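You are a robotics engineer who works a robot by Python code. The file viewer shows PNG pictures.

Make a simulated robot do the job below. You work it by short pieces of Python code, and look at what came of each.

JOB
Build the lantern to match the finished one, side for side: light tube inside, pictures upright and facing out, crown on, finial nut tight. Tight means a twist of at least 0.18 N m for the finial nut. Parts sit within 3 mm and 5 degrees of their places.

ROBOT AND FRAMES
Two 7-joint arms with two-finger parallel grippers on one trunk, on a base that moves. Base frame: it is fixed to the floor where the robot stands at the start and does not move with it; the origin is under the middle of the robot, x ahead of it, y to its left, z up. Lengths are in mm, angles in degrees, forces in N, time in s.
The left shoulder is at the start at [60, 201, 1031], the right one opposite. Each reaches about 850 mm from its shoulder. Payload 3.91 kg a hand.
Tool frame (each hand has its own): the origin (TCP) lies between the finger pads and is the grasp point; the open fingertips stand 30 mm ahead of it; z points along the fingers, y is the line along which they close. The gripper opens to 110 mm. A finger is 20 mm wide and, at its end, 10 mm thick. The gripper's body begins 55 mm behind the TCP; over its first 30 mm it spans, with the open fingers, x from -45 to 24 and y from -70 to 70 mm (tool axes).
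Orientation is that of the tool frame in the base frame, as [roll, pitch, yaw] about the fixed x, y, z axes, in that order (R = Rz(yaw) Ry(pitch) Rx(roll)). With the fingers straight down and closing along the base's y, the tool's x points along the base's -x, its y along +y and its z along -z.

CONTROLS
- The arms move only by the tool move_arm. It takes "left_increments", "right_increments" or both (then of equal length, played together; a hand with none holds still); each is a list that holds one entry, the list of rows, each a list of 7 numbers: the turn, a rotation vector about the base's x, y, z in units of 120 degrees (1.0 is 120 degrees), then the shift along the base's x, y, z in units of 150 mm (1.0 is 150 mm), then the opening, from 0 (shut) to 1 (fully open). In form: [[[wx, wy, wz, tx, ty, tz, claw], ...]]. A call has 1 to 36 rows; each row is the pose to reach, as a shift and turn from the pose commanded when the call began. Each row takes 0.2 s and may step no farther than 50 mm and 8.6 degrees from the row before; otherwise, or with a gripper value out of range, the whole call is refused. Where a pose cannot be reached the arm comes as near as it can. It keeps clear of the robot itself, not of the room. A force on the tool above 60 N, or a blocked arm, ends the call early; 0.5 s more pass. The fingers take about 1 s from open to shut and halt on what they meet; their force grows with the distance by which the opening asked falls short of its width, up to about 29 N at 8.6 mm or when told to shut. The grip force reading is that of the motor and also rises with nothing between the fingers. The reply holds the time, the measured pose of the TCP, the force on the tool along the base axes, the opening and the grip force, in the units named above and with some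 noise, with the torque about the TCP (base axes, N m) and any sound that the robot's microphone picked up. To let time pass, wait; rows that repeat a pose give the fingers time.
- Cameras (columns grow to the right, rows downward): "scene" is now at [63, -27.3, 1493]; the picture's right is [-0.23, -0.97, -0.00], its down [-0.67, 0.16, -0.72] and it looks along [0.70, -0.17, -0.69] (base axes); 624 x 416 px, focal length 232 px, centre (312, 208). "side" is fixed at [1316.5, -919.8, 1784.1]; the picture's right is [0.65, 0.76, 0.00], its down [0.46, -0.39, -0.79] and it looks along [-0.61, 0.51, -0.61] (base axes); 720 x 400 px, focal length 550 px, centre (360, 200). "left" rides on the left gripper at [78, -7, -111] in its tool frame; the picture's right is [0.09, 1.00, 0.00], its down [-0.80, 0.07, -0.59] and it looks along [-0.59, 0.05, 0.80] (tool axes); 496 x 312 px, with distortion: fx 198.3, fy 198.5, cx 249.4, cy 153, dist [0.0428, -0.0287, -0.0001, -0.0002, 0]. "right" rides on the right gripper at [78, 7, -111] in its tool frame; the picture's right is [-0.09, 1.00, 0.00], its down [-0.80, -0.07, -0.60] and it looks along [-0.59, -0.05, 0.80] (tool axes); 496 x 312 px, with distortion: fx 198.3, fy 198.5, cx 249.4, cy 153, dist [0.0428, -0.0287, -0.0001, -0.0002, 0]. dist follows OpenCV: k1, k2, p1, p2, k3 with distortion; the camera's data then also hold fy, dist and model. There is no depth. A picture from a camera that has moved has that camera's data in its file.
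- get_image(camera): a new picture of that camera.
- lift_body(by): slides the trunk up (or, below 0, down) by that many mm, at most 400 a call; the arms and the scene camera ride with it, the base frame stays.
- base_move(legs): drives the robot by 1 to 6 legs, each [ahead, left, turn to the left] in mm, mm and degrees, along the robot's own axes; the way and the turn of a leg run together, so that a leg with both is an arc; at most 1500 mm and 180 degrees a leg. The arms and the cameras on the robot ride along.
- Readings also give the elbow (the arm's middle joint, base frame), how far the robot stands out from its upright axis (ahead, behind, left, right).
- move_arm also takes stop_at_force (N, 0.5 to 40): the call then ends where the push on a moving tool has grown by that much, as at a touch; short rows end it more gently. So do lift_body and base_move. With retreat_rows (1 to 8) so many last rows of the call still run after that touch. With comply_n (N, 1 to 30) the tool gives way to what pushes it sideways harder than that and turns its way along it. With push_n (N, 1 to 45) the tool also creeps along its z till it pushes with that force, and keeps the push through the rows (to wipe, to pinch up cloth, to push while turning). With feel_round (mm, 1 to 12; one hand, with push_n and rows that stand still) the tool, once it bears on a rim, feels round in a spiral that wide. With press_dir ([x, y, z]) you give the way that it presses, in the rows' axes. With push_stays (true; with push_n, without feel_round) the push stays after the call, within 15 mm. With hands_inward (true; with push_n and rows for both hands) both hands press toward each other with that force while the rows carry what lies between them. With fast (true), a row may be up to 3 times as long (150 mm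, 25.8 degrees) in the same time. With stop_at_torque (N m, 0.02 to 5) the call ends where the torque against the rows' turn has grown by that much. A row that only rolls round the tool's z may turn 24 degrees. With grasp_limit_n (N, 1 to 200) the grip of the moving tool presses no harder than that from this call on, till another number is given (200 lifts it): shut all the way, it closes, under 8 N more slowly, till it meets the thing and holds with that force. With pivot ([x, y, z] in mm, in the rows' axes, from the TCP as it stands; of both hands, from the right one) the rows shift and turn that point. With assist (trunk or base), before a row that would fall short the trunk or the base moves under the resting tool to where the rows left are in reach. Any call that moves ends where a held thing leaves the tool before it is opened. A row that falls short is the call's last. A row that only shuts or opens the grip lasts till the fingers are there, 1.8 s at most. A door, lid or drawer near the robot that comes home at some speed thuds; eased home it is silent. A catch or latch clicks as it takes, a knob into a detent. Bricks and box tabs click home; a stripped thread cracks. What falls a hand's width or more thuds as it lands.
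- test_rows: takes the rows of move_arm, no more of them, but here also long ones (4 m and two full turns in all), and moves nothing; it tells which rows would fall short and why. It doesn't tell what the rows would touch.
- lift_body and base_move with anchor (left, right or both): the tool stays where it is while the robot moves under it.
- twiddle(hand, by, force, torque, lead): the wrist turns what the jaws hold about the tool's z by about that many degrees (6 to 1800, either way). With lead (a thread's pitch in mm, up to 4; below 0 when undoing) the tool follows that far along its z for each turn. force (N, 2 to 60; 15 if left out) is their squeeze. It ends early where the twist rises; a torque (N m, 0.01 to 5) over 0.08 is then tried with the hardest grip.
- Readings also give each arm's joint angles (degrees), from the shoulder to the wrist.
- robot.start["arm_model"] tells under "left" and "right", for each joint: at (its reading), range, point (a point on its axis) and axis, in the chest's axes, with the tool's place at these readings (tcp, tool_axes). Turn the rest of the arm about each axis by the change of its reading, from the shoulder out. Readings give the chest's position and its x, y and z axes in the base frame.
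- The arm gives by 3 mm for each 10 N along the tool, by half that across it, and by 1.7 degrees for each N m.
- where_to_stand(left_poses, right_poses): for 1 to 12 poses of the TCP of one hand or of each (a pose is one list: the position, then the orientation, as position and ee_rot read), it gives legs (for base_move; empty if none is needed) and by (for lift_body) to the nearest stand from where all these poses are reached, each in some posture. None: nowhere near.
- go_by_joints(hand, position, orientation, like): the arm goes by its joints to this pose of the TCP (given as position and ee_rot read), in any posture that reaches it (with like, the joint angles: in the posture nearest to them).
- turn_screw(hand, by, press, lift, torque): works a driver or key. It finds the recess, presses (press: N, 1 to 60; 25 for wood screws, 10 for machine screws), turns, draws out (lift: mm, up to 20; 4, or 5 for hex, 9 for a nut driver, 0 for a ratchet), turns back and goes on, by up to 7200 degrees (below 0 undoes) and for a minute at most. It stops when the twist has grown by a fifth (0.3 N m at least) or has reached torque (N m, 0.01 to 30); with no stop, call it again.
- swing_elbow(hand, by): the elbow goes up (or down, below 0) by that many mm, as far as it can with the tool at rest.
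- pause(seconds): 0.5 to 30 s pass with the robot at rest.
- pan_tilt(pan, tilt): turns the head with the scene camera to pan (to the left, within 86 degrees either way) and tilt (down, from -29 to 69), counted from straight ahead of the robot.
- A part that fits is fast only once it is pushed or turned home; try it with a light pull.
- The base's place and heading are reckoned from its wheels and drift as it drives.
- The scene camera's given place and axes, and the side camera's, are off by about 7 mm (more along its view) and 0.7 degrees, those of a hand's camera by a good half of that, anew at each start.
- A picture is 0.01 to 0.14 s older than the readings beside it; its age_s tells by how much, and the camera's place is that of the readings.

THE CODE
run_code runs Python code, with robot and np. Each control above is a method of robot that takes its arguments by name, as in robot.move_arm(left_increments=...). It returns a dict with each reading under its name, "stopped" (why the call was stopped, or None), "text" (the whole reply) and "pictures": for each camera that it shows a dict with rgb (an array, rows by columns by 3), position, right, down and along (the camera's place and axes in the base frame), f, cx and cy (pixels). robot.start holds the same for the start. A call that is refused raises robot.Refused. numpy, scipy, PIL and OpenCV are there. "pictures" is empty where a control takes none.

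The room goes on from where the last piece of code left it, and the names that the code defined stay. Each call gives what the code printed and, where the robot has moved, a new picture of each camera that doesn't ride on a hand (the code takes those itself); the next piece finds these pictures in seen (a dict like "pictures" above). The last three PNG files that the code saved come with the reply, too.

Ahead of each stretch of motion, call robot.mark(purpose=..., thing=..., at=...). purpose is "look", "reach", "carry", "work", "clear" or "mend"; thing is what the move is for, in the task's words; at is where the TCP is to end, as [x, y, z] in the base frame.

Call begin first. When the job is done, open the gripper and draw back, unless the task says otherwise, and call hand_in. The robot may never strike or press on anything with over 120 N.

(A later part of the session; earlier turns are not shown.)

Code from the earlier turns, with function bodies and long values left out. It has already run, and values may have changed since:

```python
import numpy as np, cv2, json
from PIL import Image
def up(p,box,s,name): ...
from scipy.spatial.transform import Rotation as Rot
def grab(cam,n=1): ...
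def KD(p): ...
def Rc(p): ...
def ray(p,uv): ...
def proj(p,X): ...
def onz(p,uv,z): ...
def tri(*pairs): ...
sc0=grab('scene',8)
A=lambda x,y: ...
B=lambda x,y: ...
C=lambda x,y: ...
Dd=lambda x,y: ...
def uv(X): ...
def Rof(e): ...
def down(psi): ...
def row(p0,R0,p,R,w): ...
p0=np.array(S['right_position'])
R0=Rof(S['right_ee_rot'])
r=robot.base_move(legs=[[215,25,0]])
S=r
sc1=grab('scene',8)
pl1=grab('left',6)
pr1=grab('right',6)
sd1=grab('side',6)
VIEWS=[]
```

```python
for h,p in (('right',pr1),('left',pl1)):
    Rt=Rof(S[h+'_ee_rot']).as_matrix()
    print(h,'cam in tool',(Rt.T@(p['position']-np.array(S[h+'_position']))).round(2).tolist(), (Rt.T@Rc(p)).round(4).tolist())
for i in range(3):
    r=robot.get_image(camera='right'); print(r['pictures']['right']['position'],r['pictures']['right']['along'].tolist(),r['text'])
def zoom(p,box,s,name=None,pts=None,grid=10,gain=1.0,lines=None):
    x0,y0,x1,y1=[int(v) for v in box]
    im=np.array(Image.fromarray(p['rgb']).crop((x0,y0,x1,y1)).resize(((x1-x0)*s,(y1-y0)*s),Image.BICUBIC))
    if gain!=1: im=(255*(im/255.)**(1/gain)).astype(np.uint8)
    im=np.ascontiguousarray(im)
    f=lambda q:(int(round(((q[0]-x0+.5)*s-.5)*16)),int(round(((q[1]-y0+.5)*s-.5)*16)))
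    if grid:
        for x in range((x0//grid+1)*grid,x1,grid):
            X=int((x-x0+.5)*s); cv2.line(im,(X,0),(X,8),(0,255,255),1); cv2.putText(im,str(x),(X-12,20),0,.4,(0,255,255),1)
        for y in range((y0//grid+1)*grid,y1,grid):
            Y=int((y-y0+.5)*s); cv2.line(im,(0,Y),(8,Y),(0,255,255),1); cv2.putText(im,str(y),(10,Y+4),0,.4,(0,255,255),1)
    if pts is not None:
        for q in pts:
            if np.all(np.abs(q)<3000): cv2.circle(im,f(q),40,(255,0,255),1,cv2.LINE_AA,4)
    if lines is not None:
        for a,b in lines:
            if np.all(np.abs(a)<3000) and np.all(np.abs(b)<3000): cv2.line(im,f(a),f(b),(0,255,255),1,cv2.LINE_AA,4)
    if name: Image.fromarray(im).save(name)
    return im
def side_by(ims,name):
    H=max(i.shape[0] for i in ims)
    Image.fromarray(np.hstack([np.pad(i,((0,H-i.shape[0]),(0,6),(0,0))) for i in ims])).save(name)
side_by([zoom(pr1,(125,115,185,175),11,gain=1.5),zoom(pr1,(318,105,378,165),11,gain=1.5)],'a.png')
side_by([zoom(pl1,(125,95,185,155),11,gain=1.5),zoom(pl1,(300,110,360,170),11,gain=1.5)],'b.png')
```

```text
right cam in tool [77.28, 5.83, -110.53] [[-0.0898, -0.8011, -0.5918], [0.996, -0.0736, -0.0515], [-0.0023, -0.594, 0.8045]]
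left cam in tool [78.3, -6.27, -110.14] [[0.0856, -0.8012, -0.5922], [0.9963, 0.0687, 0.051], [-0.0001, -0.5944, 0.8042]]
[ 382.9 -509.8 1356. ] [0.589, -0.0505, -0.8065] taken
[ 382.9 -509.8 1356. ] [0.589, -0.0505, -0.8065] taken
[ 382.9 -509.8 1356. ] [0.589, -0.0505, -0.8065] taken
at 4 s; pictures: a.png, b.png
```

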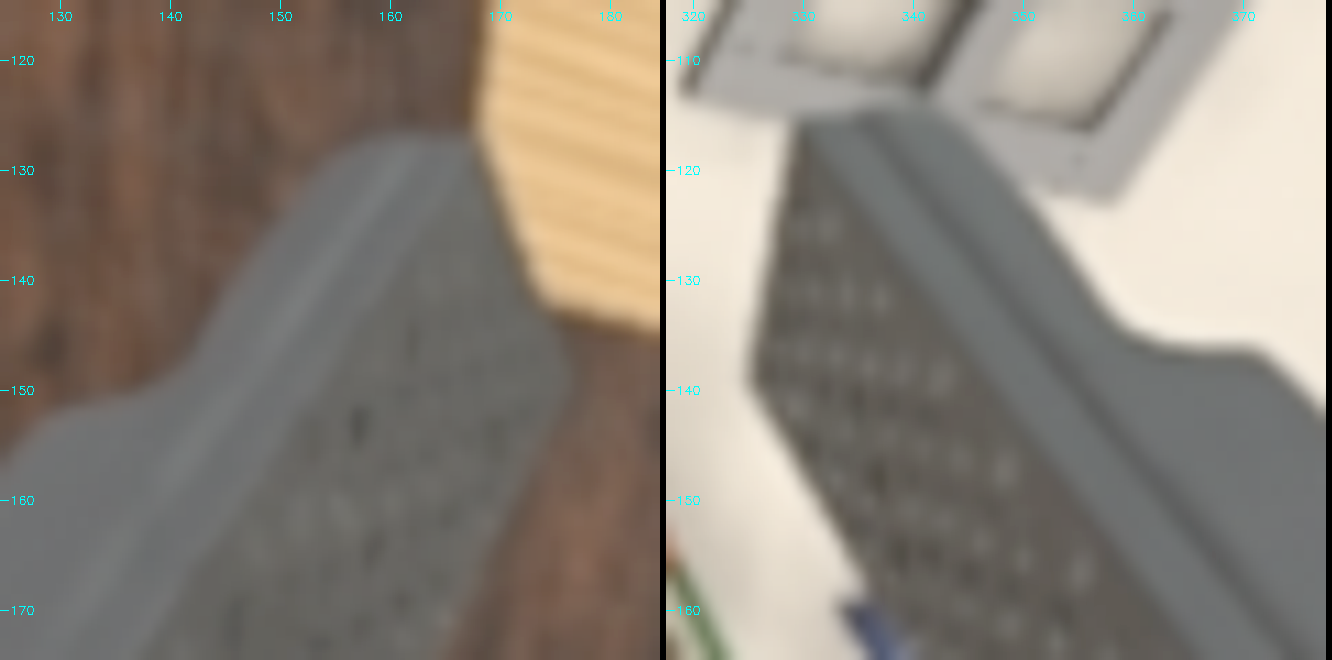

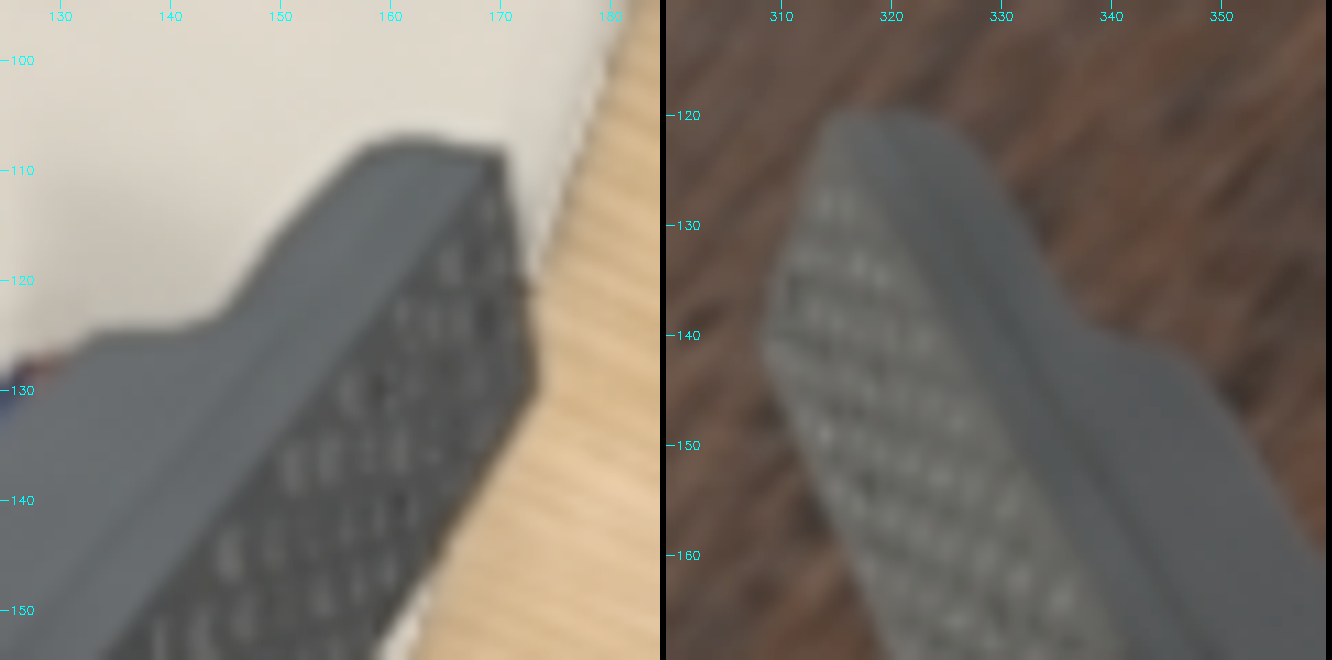

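```python
from scipy.optimize import least_squares
from scipy.spatial.transform import Slerp
np.set_printoptions(precision=2,suppress=True)
def orth(M):
    U,_,Vt=np.linalg.svd(M); return U@Vt
MR={'right':orth(np.array([[-0.0885,-0.8011,-0.5920],[0.9961,-0.0720,-0.0515],[-0.001,-0.5944,0.8042]])),
    'left':orth(np.array([[0.0885,-0.8011,-0.5920],[0.9961,0.0720,0.0515],[0.001,-0.5944,0.8042]]))}
MT={'right':np.array([77.6,7,-110.8]),'left':np.array([77.6,-7,-110.8])}
tips=np.array([[10,-55,30],[-10,-55,30],[10,55,30],[-10,55,30.]])
obsT={'right':np.array([(167.3,126.6),(176.8,149.0),(329.5,115.3),(325.0,138.8)]),'left':np.array([(170.4,107.8),(173.8,130.2),(314.0,119.8),(307.8,141.0)])}
def mkcam(t,R,base=pr1):
    q={k:base[k] for k in ('f','fy','cx','cy','dist') if k in base}
    q.update(position=np.array(t,float),right=R[:,0],down=R[:,1],along=R[:,2]); return q
for h in obsT:
    f=lambda x:(proj(mkcam(MT[h]+x,MR[h]),tips)-obsT[h]).ravel()
    s=least_squares(f,np.zeros(3)); print(h,s.x,MR[h].T@s.x,s.fun)
def toolpose(h):
    p=robot.get_image(camera=h)['pictures'][h]
    R=Rc(p)@MR[h].T; return np.array(p['position'])-R@MT[h],Rot.from_matrix(R)
def psi_of(R):
    m=R.as_matrix(); return np.degrees(np.arctan2(m[1,0],m[0,0]))%360
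W={'left':110.,'right':110.}
def plan(h,way,n=None,v=40.,wv=7.5,blend=25.,ease=True,start=None):
    """way: list of (pos,Rot,width); rows along a corner-rounded path"""
    p0,R0=start if start else toolpose(h)
    Ps=[p0];Rs=[R0];Ws=[W[h]]
    for p,R,w in way: Ps.append(np.array(p,float));Rs.append(R);Ws.append(w)
    L=[max(np.linalg.norm(Ps[i+1]-Ps[i])/v,np.degrees((Rs[i+1]*Rs[i].inv()).magnitude())/wv,1e-3) for i in range(len(way))]
    s=np.r_[0,np.cumsum(L)]; tot=s[-1]
    if n is None: n=int(min(36,max(1,np.ceil(tot+(1.6 if ease and tot>1.5 else 0)))))
    sp=np.ones(n)
    if ease and n>=4: sp[0]=.6; sp[-1]=.3; sp[-2]=.7
    t=np.cumsum(sp)/sp.sum()*tot; t[-1]=tot
    sl=Slerp(s,Rot.concatenate(Rs)); Ps=np.array(Ps)
    at=lambda u:np.array([np.interp(u,s,Ps[:,k]) for k in range(3)])
    rows=[]
    for u in t:
        b=min(blend/v,u,tot-u)
        p=np.mean([at(u+d*b) for d in np.linspace(-1,1,7)],0)
        rows.append(row(p0,R0,p,sl(min(u,tot)),np.interp(u,s,Ws)))
    return rows
def tilt(az,tl):
    # tool pointing toward azimuth az, tilted tl from vertical, camera on the far side
    return Rot.from_rotvec(np.radians(tl)*np.array([np.sin(np.radians(az)),-np.cos(np.radians(az)),0]))*down(az+180)
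print(tilt(-70,40).as_matrix())
rl=plan('left',[([680,240,1090],tilt(-66,40),110)],n=14)
rr=plan('right',[([705,-300,1075],down(157),60)],n=14)
print(robot.test_rows(left_increments=[rl],right_increments=[rr])['text'])
```

```text
right [-5.23  0.18 18.71] [ 0.62 -6.94 18.13] [ 0.44  0.19 -0.14  1.19 -0.29 -1.55 -0.01  0.35]
left [-1.13  5.62  0.57] [5.5  0.97 1.42] [-0.12 -0.27  0.23  0.59  0.24 -0.31 -0.37  0.04]
[[-0.26  0.94  0.22]
 [ 0.72  0.34 -0.6 ]
 [-0.64  0.   -0.77]]
every row is in reach
at 4 s; pictures: scene, side
```

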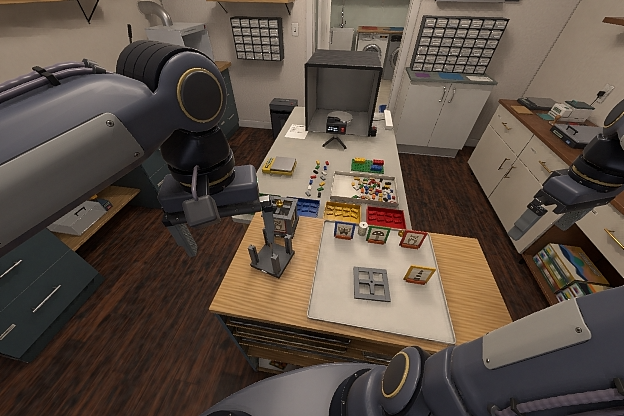

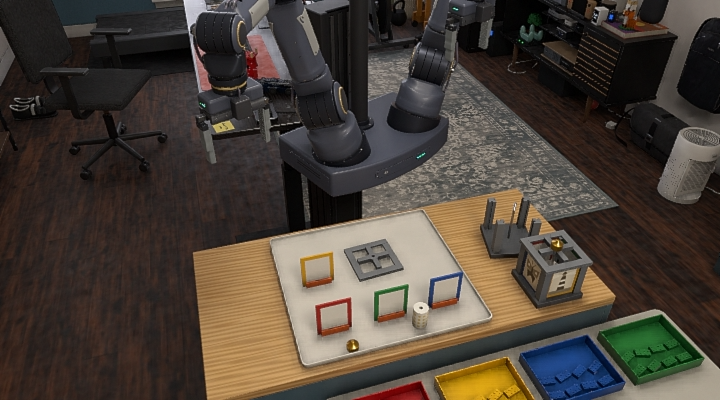

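```python
LOG=[]
def brief(r,h='right'):
    print('t',r['time'],'stop',r['stopped'],'| pos',r[h+'_position'],'rot',r[h+'_ee_rot'],'F',r[h+'_contact_force'],'T',r[h+'_ft_torque'],'w',r[h+'_width'],'g',r[h+'_grip_force'],'q',r[h+'_joint angles'])
    known=('time','left_','right_','trunk','robot x','stands','chest','head')
    for l in r['text'].split('\n'):
        if not l.startswith(known): print('   >',l)
def run(right=None,left=None,**kw):
    global S
    a={}
    if right is not None: a['right_increments']=[right]
    if left is not None: a['left_increments']=[left]
    r=robot.move_arm(**a,**kw); S=r
    for h,rows in (('right',right),('left',left)):
        if rows is not None: W[h]=rows[-1][6]*110; brief(r,h)
    for h in ('right','left'):
        p,R=toolpose(h); LOG.append((h,p,R,np.array(r[h+'_position']),np.array(r[h+'_ee_rot'])))
    return r
V={}
def snap(name,cam='right',n=6):
    p=grab(cam,n); p['cam']=cam; p['w']=S.get(cam+'_width'); V[name]=p; return p
for nm,p,c in (('sc0',sc0,'scene'),('sc1',sc1,'scene'),('sd',sd1,'side'),('l1',pl1,'left'),('r1',pr1,'right')):
    p['cam']=c; V[nm]=p
robot.mark(purpose='reach',thing='light tube',at=[635,-375,1100])
rl=plan('left',[([670,250,1100],tilt(-66,40),110)],n=13)
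rr=plan('right',[([635,-375,1100],down(157),75)],n=13)
run(right=rr,left=rl)
print(toolpose('right')[0],toolpose('right')[1].as_euler('xyz',degrees=True))
snap('r2');snap('l2','left');snap('sc2','scene');snap('sd2','side')
zoom(V['r2'],(0,0,496,230),3,'a.png',grid=50);zoom(V['l2'],(0,0,496,230),3,'b.png',grid=50)
```

```text
t 7.5 stop None | pos [632.6, -373.1, 1102.6] rot [179.8, 0.4, 157.0] F [0.8, -0.2, -0.2] T [-0.02, -0.03, -0.02] w 75.2 g 0.0 q [25.4, 14.0, 8.1, 93.8, -22.8, 67.3, 13.3]
   > left joints allow a turn about the tool's z of: [70.0, -300.0]
   > right joints allow a turn about the tool's z of: [160.0, -190.0]
t 7.5 stop None | pos [669.0, 252.3, 1101.1] rot [-179.7, 40.0, 114.3] F [-0.5, 0.2, -0.5] T [-0.01, 0.03, 0.01] w 110.0 g 0.0 q [-5.7, 15.9, -25.5, 105.5, 34.4, 55.6, -105.8]
   > left joints allow a turn about the tool's z of: [70.0, -300.0]
   > right joints allow a turn about the tool's z of: [160.0, -190.0]
[ 634.   -374.04 1102.81] [-179.92    0.37  156.87]
at 8 s; pictures: scene, side, a.png, b.png
```

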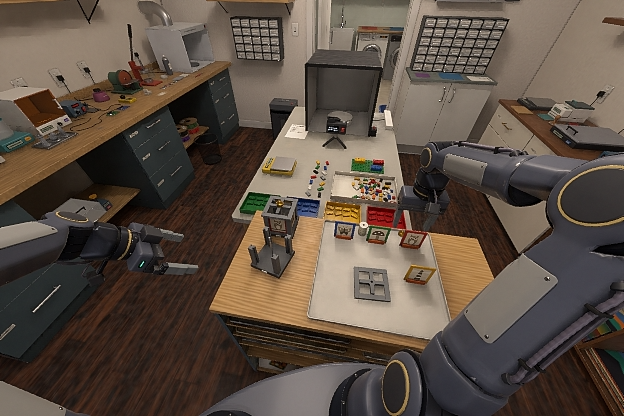

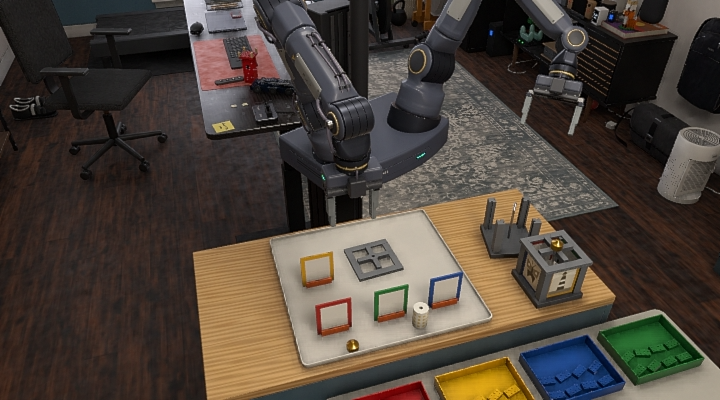

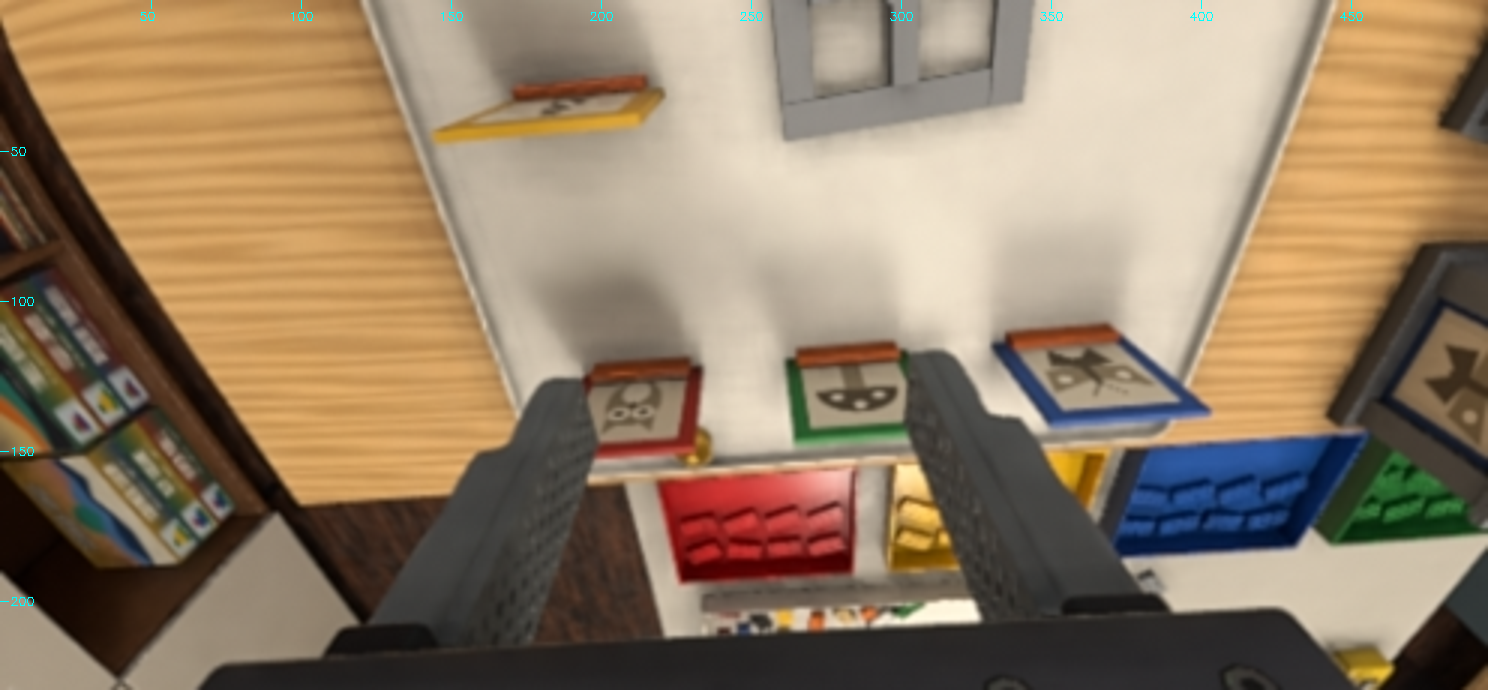

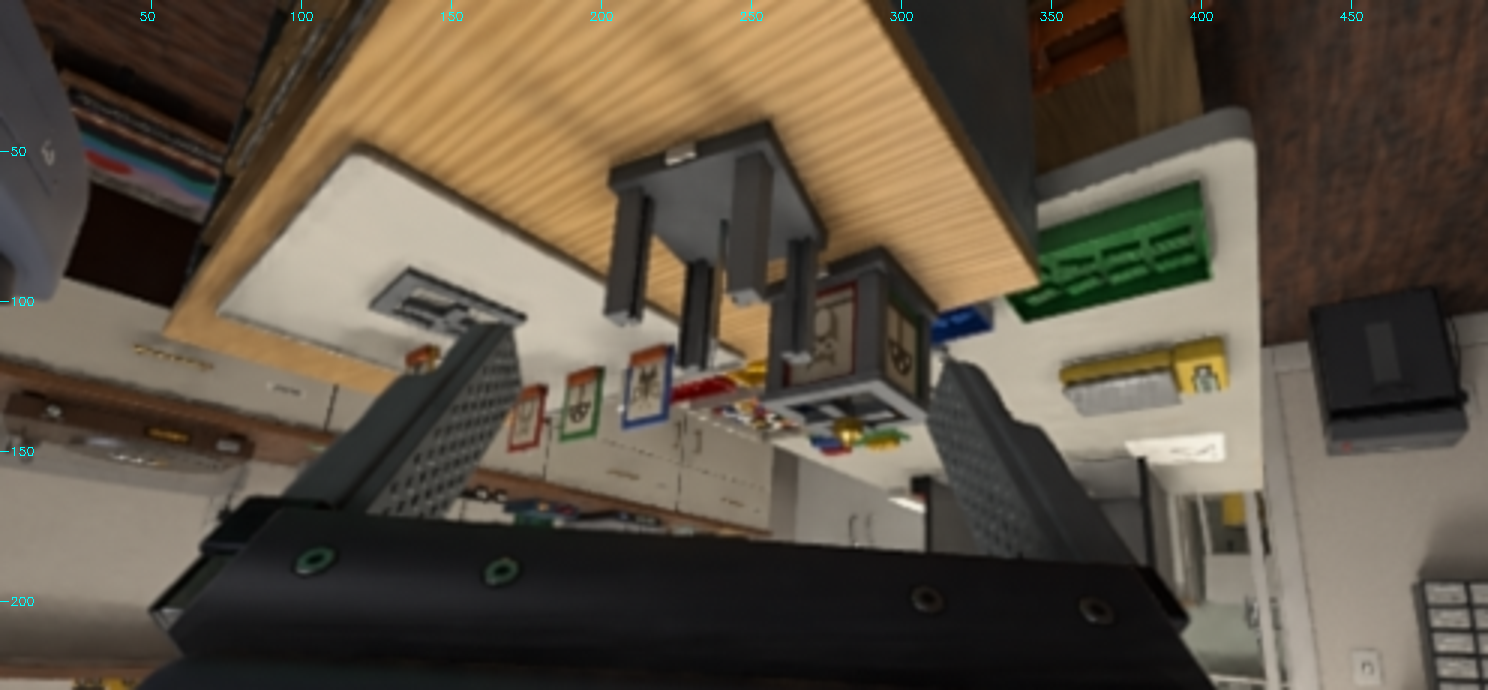

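```python
robot.mark(purpose='reach',thing='light tube',at=[812,-331,1015])
rr=plan('right',[([760,-335,1050],down(157),60),([812,-331,1015],down(157),52)])
run(right=rr)
print(toolpose('right')[0],toolpose('right')[1].as_euler('xyz',degrees=True))
snap('r3');snap('l3','left');snap('sc3','scene');snap('sd3','side')
zoom(V['r3'],(0,0,496,230),3,'a.png',grid=50);zoom(V['sd3'],(330,200,480,360),6,'b.png',grid=20)
```

```text
t 9.5 stop None | pos [810.5, -330.6, 1014.2] rot [179.9, -0.1, 156.9] F [-0.6, -0.7, 0.0] T [0.0, 0.02, -0.01] w 53.0 g 0.1 q [16.3, 48.0, 9.2, 59.3, -28.1, 71.5, 21.5]
   > right joints allow a turn about the tool's z of: [180.0, -200.0]
[ 811.62 -330.84 1013.62] [-179.92   -0.07  156.85]
at 9 s; pictures: scene, side, a.png, b.png
```

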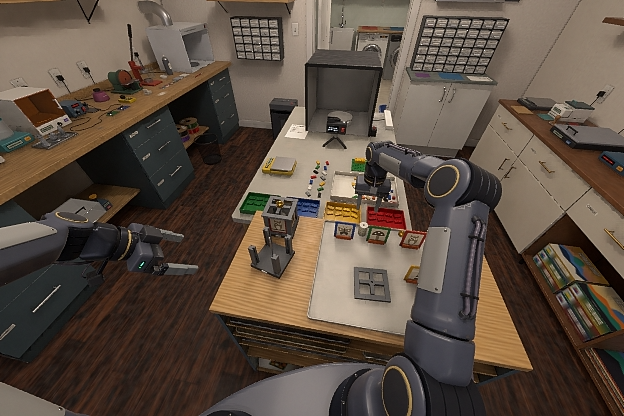

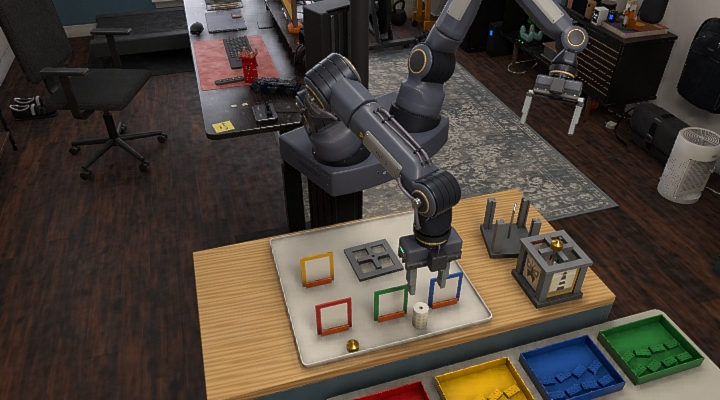

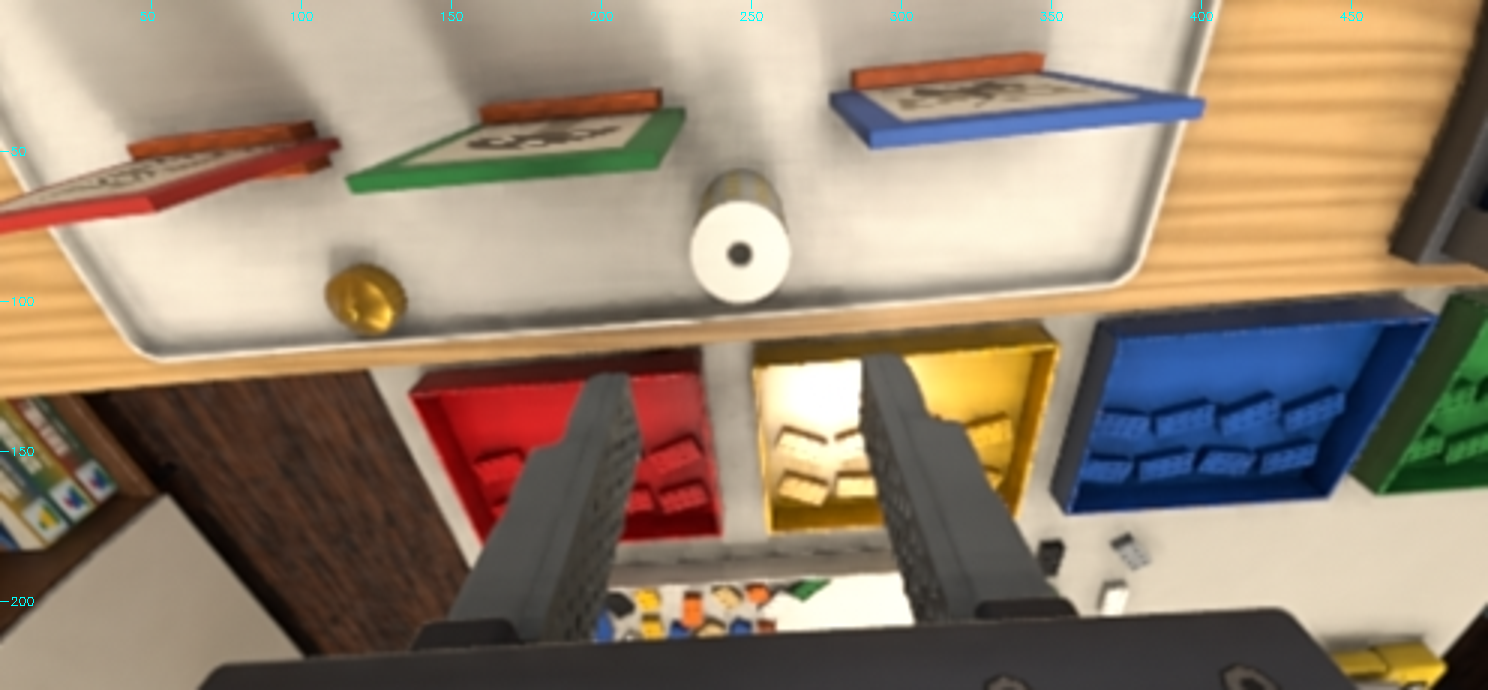

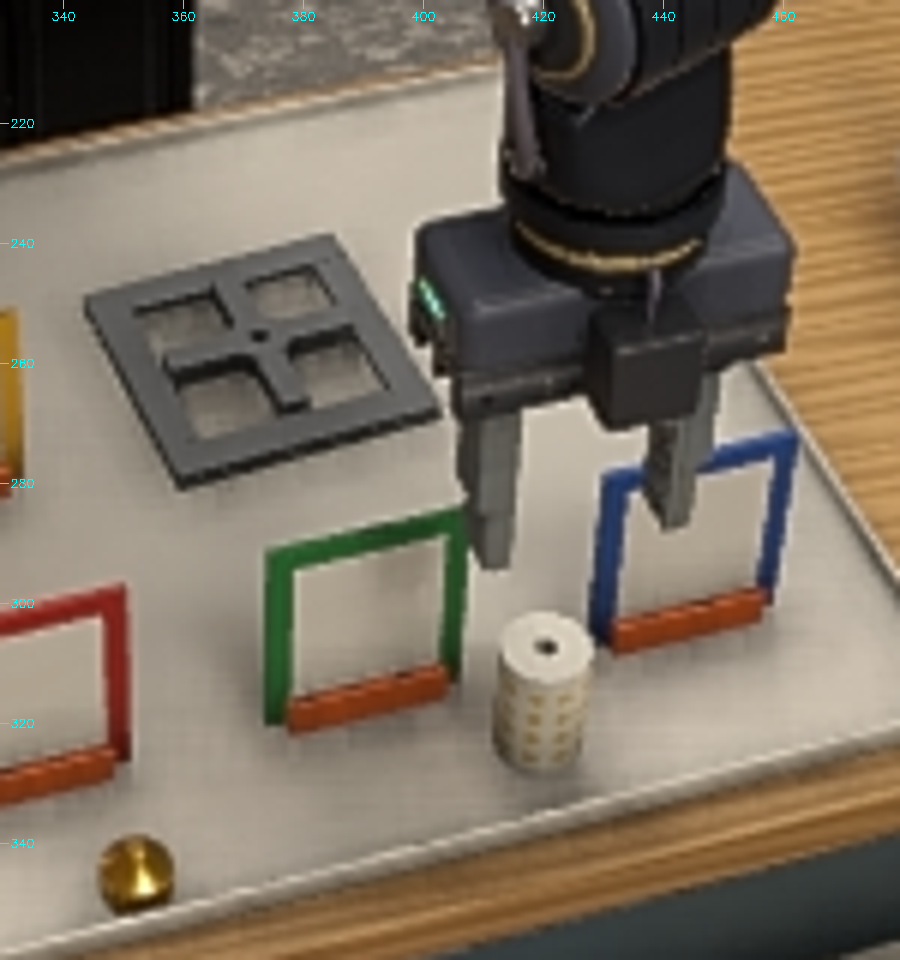

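```python
def stack(ims,name):
    Wd=max(i.shape[1] for i in ims)
    Image.fromarray(np.vstack([np.pad(i,((0,6),(0,Wd-i.shape[1]),(0,0))) for i in ims])).save(name)
stack([zoom(V['r3'],(105,20,275,110),8),zoom(V['r3'],(265,8,415,58),9)],'a.png')
stack([zoom(V['r2'],(135,15,355,55),6),zoom(V['r2'],(185,100,315,160),10),zoom(V['r2'],(320,100,410,150),10)],'b.png')
zoom(V['r1'],(245,60,395,190),9,'c.png')
```

```text
at 9 s; pictures: a.png, b.png, c.png
```

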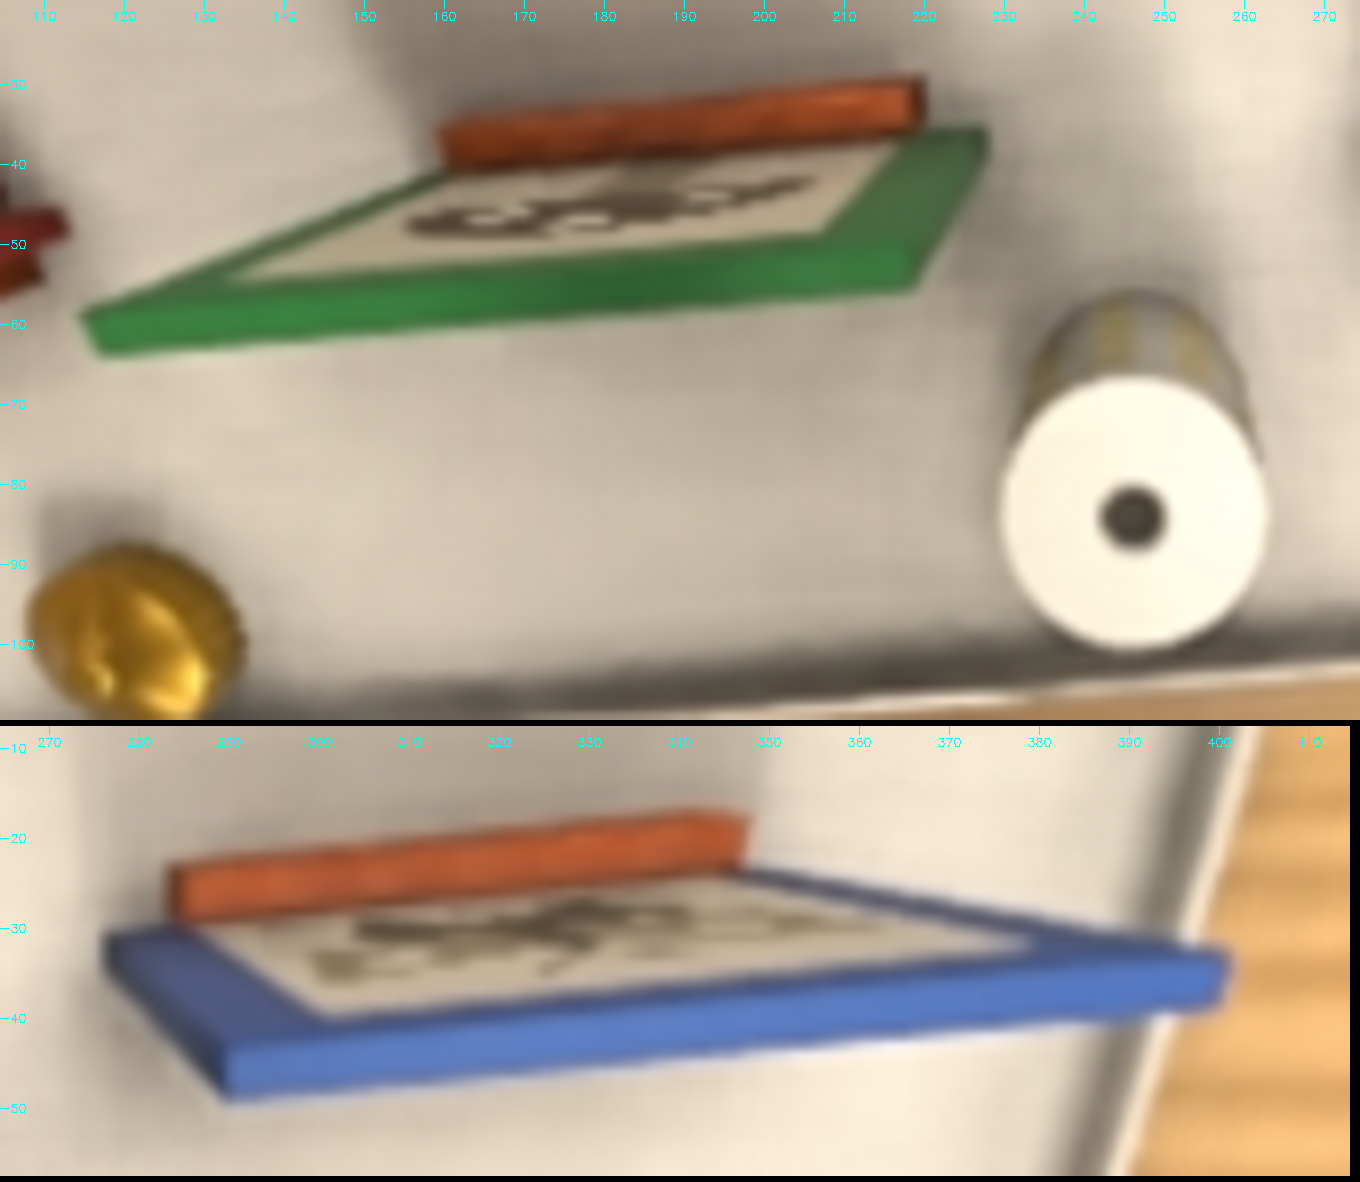

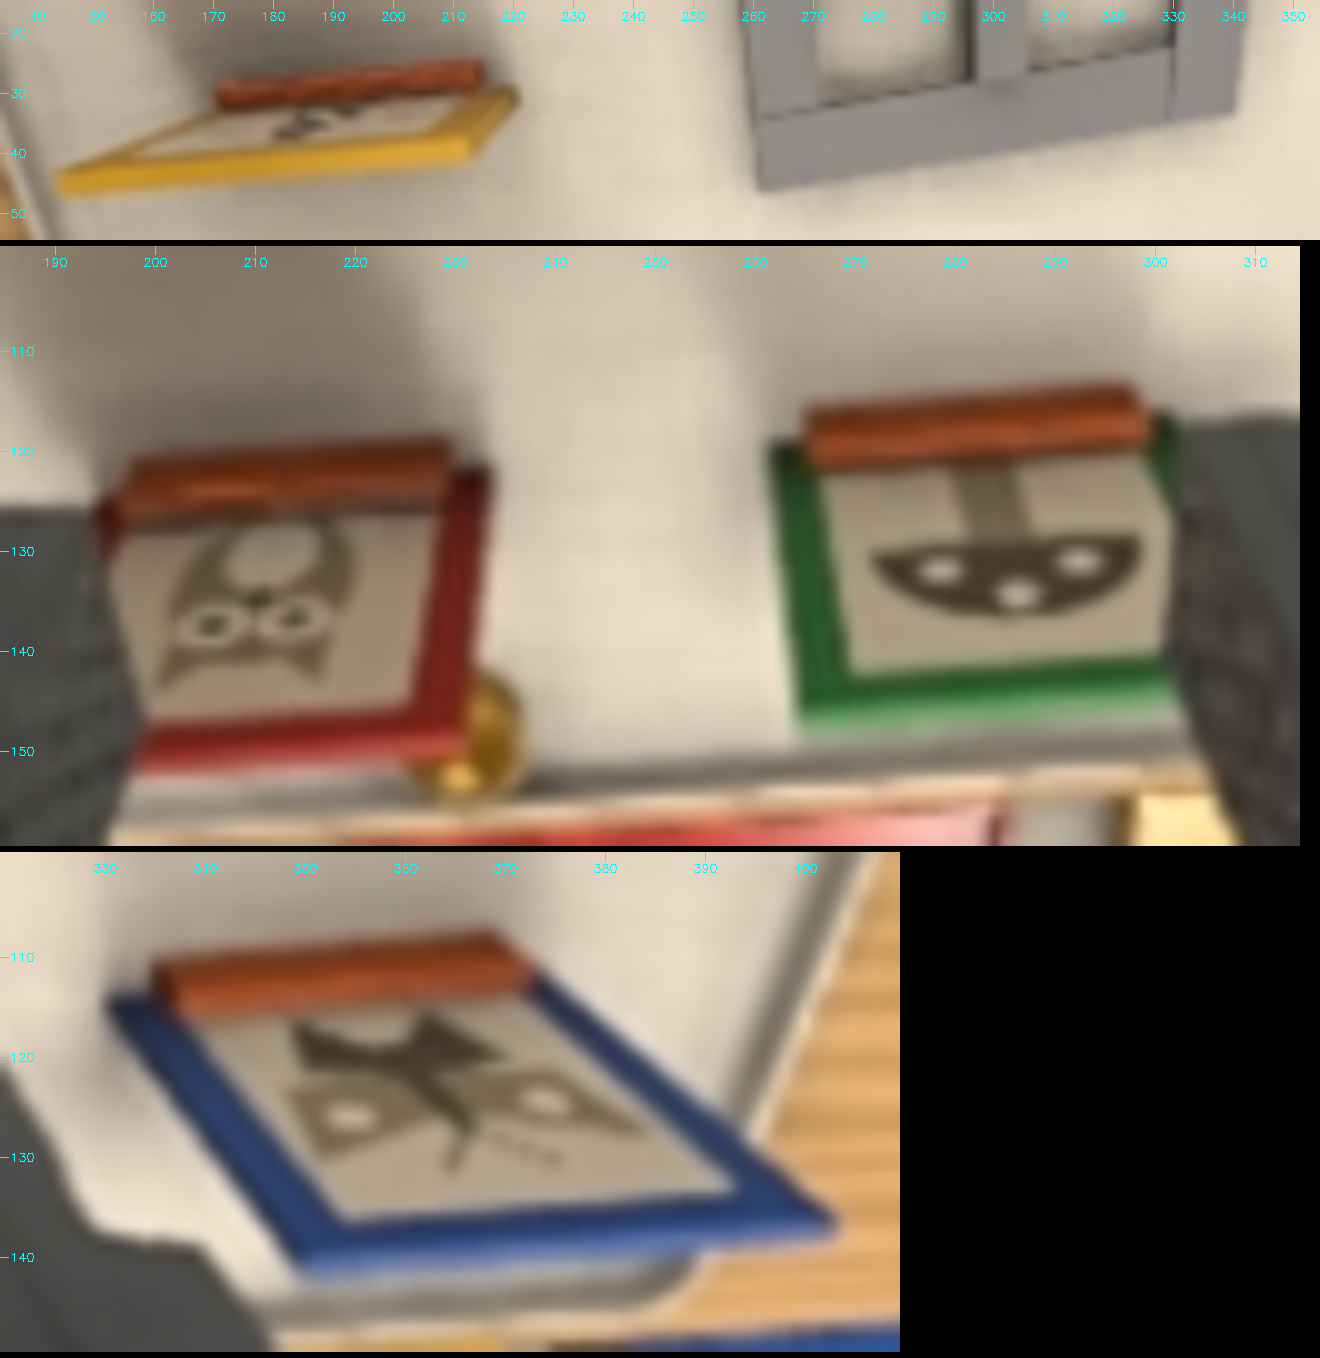

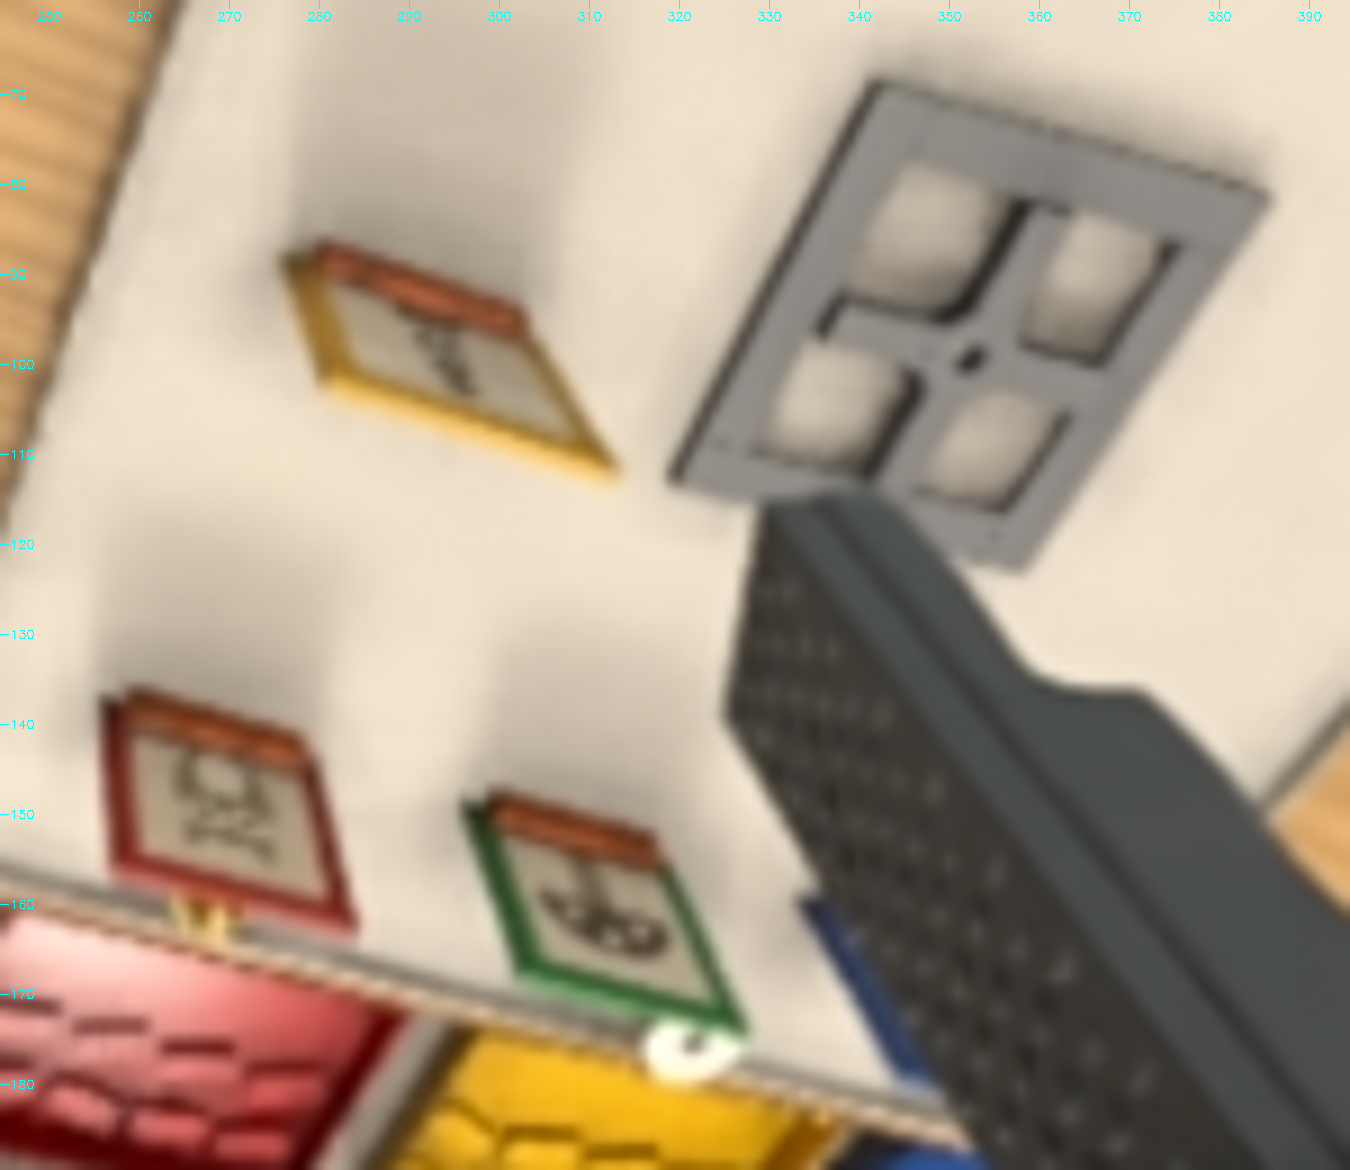

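```python
open('/tmp/lib.py','w').write('')
PAR={};SIG={};PRI={}
def par(k,v,s=1e3):
    PAR[k]=float(v);PRI[k]=float(v);SIG[k]=s
for c,st,sr in (('right',10,.5),('left',5,.5),('side',12,.9),('scene',10,.9)):
    for i in range(3): par(f'{c}_t{i}',0,st); par(f'{c}_r{i}',0,sr)
    par(c+'_f',0,.002); par(c+'_b',0,.3)
PAR['right_t1']=-7;PAR['right_t2']=18;PAR['left_t0']=5.5
for k,(x,y) in dict(blue=(811.6,-254),green=(764,-368.6),red=(715,-482),yellow=(583,-425.6)).items():
    par(k+'_x',x);par(k+'_y',y);par(k+'_a',-23);par(k+'_l',0,.5);par(k+'_z',0,.02);par(k+'_k',0,.02)
par('tz',878);par('pw',74);par('ph',86);par('pt',4.5)
par('cr_x',608);par('cr_y',-279);par('cr_a',-19);par('cr_s',110);par('cr_h',5,3);par('cr_H',12,5)
par('tu_x',818);par('tu_y',-333);par('tu_h',50);par('tu_r',16);par('tu_i',4)
par('fz',30,.3);par('fx',10,.3)
def cam(name,P=None):
    P=P or PAR;p=V[name];c=p['cam']
    if '_R' not in p: p['_R']=Rc(p)
    R=p['_R'];t=np.array(p['position'])+R@np.array([P[f'{c}_t{i}'] for i in range(3)])
    R=R@Rot.from_rotvec([P[f'{c}_r{i}'] for i in range(3)],degrees=True).as_matrix()
    if name+'_d0' in P:
        t=t+np.array([P[f'{name}_d{i}'] for i in range(3)])
        R=Rot.from_rotvec([P[f'{name}_d{i}'] for i in range(3,6)],degrees=True).as_matrix()@R
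    q=mkcam(t,R,p);q['f']=p['f']*(1+P[c+'_f']);q['fy']=p.get('fy',p['f'])*(1+P[c+'_f']);q['rgb']=p['rgb'];q['R']=R
    return q
def fproj(q,X):
    Y=(np.atleast_2d(X)-q['position'])@q['R'];n=Y[:,:2]/Y[:,2:]
    if 'dist' in q:
        k1,k2,p1,p2,_=q['dist'];r2=(n**2).sum(1,keepdims=True);x,y=n[:,:1],n[:,1:]
        n=n*(1+k1*r2+k2*r2*r2)+np.hstack([2*p1*x*y+p2*(r2+2*x*x),p1*(r2+2*y*y)+2*p2*x*y])
    return n*[q['f'],q['fy']]+[q['cx'],q['cy']]
def vtool(name):
    p=V[name];h=p['cam'];R=Rc(p)@MR[h].T;return np.array(p['position'])-R@MT[h],R
def Rz(a): 
    c,s=np.cos(np.radians(a)),np.sin(np.radians(a));return np.array([[c,-s,0],[s,c,0],[0,0,1.]])
def Ry(a):
    c,s=np.cos(np.radians(a)),np.sin(np.radians(a));return np.array([[c,0,s],[0,1,0],[-s,0,c]])
def Rx(a):
    c,s=np.cos(np.radians(a)),np.sin(np.radians(a));return np.array([[1,0,0],[0,c,-s],[0,s,c]])
def pframe(P,k): return np.array([P[k+'_x'],P[k+'_y'],P['tz']+P[k+'_z']]),Rz(P[k+'_a'])@Ry(P[k+'_l'])@Rx(P[k+'_k'])
def PC(k,code):
    def f(P):
        o,R=pframe(P,k); return o+R@np.array([P['pt']/2*(-1 if code[2]=='f' else 1),P['pw']/2*(1 if code[1]=='l' else -1),P['ph']*(code[0]=='t')])
    return f
def CR(sx,sy): return lambda P:np.array([P['cr_x'],P['cr_y'],P['tz']])+Rz(P['cr_a'])@np.array([sx*P['cr_s']/2,sy*P['cr_s']/2,P['cr_h'] if sx else P['cr_H']])
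TU=lambda P:np.array([P['tu_x'],P['tu_y'],P['tz']+P['tu_h']])
def FT(view,sx,sy,w):
    t,R=vtool(view); return lambda P:t+R@np.array([sx*P['fx'],sy*w/2,P['fz']])
OBS=[]
def ob(view,f,uv,s=.5,tag=''): OBS.append((view,f,np.array(uv,float),s,tag))
for v,L in {'r3':[('green','trf',114.25,58.75),('green','trb',117,64.25),('green','tlb',218.9,55.75),('green','blf',228,35.4),('blue','trf',289.5,42.9),('blue','trb',289.7,49.4),('blue','tlf',401.6,32.4),('blue','tlb',399.7,38.7),('blue','brf',275.9,30.7)],
 'r2':[('yellow','trf',143.2,43.3),('yellow','trb',145,47.5),('yellow','tlb',213.2,40.8),('yellow','blf',220.8,28.8),('red','blf',233.9,121.4),('red','tlb',231.2,150.6),('red','brf',194,124.4),('green','brf',261.3,118.9),('green','trb',264.5,148.4),('blue','brf',329.8,113.8),('blue','trb',349.8,142.3),('blue','tlf',403.3,135.9)],
 'r1':[('yellow','brf',275.4,88.2),('yellow','trb',280.6,103.4),('yellow','tlb',313,113.4),('red','brf',255.6,136.9),('red','trb',257,155.9),('red','tlb',284.3,163.4),('green','brf',295.6,148.4),('green','trb',302,168.2),('green','tlb',327.6,174.7)],
 'sd':[(k,c)+Dd(x,y) for k,c,x,y in [('yellow','tlf',255,127),('yellow','trf',60,172),('red','tlf',366,402),('red','trf',151,452),('green','tlf',710,324),('green','trf',503,370),('blue','tlf',1034,250),('blue','trf',840,292),('yellow','brb',78,338),('red','brb',168,628),('green','brb',505,546),('blue','brb',832,462)]]}.items():
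    for k,c,x,y in L: ob(v,PC(k,c),(x,y),.5,k+c)
for v,sx,sy,q in [('r2',1,-1,(260.7,46.5)),('r2',1,1,(340.5,33.2)),('r1',-1,-1,(342.3,68.8)),('r1',-1,1,(385.8,81.5)),('r1',1,1,(358,123.3)),('r1',1,-1,(319.8,113.6)),('r1',0,0,(352.4,99.4)),
  ('sd',-1,-1,Dd(325,118)),('sd',-1,1,Dd(574,53)),('sd',1,1,Dd(682,230)),('sd',1,-1,Dd(420,300)),('sd',0,0,Dd(500,156))]: ob(v,CR(sx,sy),q,.5,'crown')
ob('r3',TU,(246.1,84.25),.2,'tube');ob('sd',TU,Dd(787,467),.3,'tube')
for h,v in (('right','r1'),('left','l1')):
    for (sx,sy),q in zip([(1,-1),(-1,-1),(1,1),(-1,1)],obsT[h]): ob(v,FT(v,sx,sy,110),q,.5,'tip')
def solve(keys=None,extra=None,useobs=True,show=True):
    keys=keys or list(PAR)
    def res(x):
        P=dict(PAR);P.update(zip(keys,x));cs={};out=[]
        def gc(v):
            if v not in cs: cs[v]=cam(v,P)
            return cs[v]
        if useobs:
            for v,f,q,s,_ in OBS: out.append((fproj(gc(v),f(P))[0]-q)/s)
        if extra: out+=extra(P,gc)
        r=np.concatenate(out); r=r/(1+(r/2.5)**2)**.25
        return np.r_[r,[(P[k]-PRI[k])/SIG[k] for k in keys]]
    x0=np.array([PAR[k] for k in keys])
    s=least_squares(lambda d:res(x0+d),np.zeros(len(keys)),x_scale='jac',diff_step=None,max_nfev=25)
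    PAR.update(zip(keys,x0+s.x));sd=np.sqrt(np.diag(np.linalg.pinv(s.jac.T@s.jac)))
    if show: print(' '.join(f'{k}={PAR[k]:.2f}({e:.2f})' for k,e in zip(keys,sd) if e<.9*SIG[k]),'| rms',np.sqrt(np.mean(s.fun**2)).round(2))
    return s
solve()
for v,f,q,s,t in OBS:
    e=fproj(cam(v),f(PAR))[0]-q
    if np.abs(e).max()>.7: print(v,t,e)
```

```text
right_t0=-1.40(0.34) right_r0=-0.17(0.13) right_t1=-7.27(0.42) right_r1=0.71(0.09) right_t2=17.96(0.61) right_r2=-0.32(0.12) left_t0=5.12(1.47) left_t1=1.05(1.33) left_t2=1.53(0.71) left_r2=-0.07(0.20) side_t0=-0.79(5.43) side_r0=0.17(0.28) side_t1=1.71(5.88) side_r1=-0.35(0.25) side_t2=-6.73(4.08) side_r2=0.08(0.17) blue_x=795.94(0.51) blue_y=-248.26(0.41) blue_a=-22.89(0.25) blue_l=-0.27(0.28) green_x=747.35(0.49) green_y=-363.31(0.43) green_a=-22.88(0.28) green_l=-0.28(0.29) red_x=698.52(0.72) red_y=-479.25(0.68) red_a=-23.45(0.72) red_l=-0.33(0.40) yellow_x=565.26(0.67) yellow_y=-422.99(0.59) yellow_a=-22.46(0.37) yellow_l=-0.33(0.33) tz=864.38(1.26) pw=74.85(0.35) ph=85.13(0.84) pt=3.76(0.21) cr_x=588.99(0.64) cr_y=-275.38(0.81) cr_a=-19.40(0.28) cr_s=111.97(0.60) cr_h=3.36(1.11) cr_H=11.76(1.54) tu_x=800.67(0.42) tu_y=-327.65(0.34) tu_h=45.80(1.06) fx=9.67(0.14) | rms 0.56
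r2 redtlb [ 0.25 -0.82]
r2 greentrb [ 0.32 -1.17]
r2 bluebrf [ 0.93 -0.23]
r2 bluetrb [-0.16 -1.02]
r1 redtrb [-0.78  0.57]
r1 crown [-0.86  0.12]
r1 tip [ 0.91 -0.03]
at 9 s; pictures: none, as the robot has not moved
```

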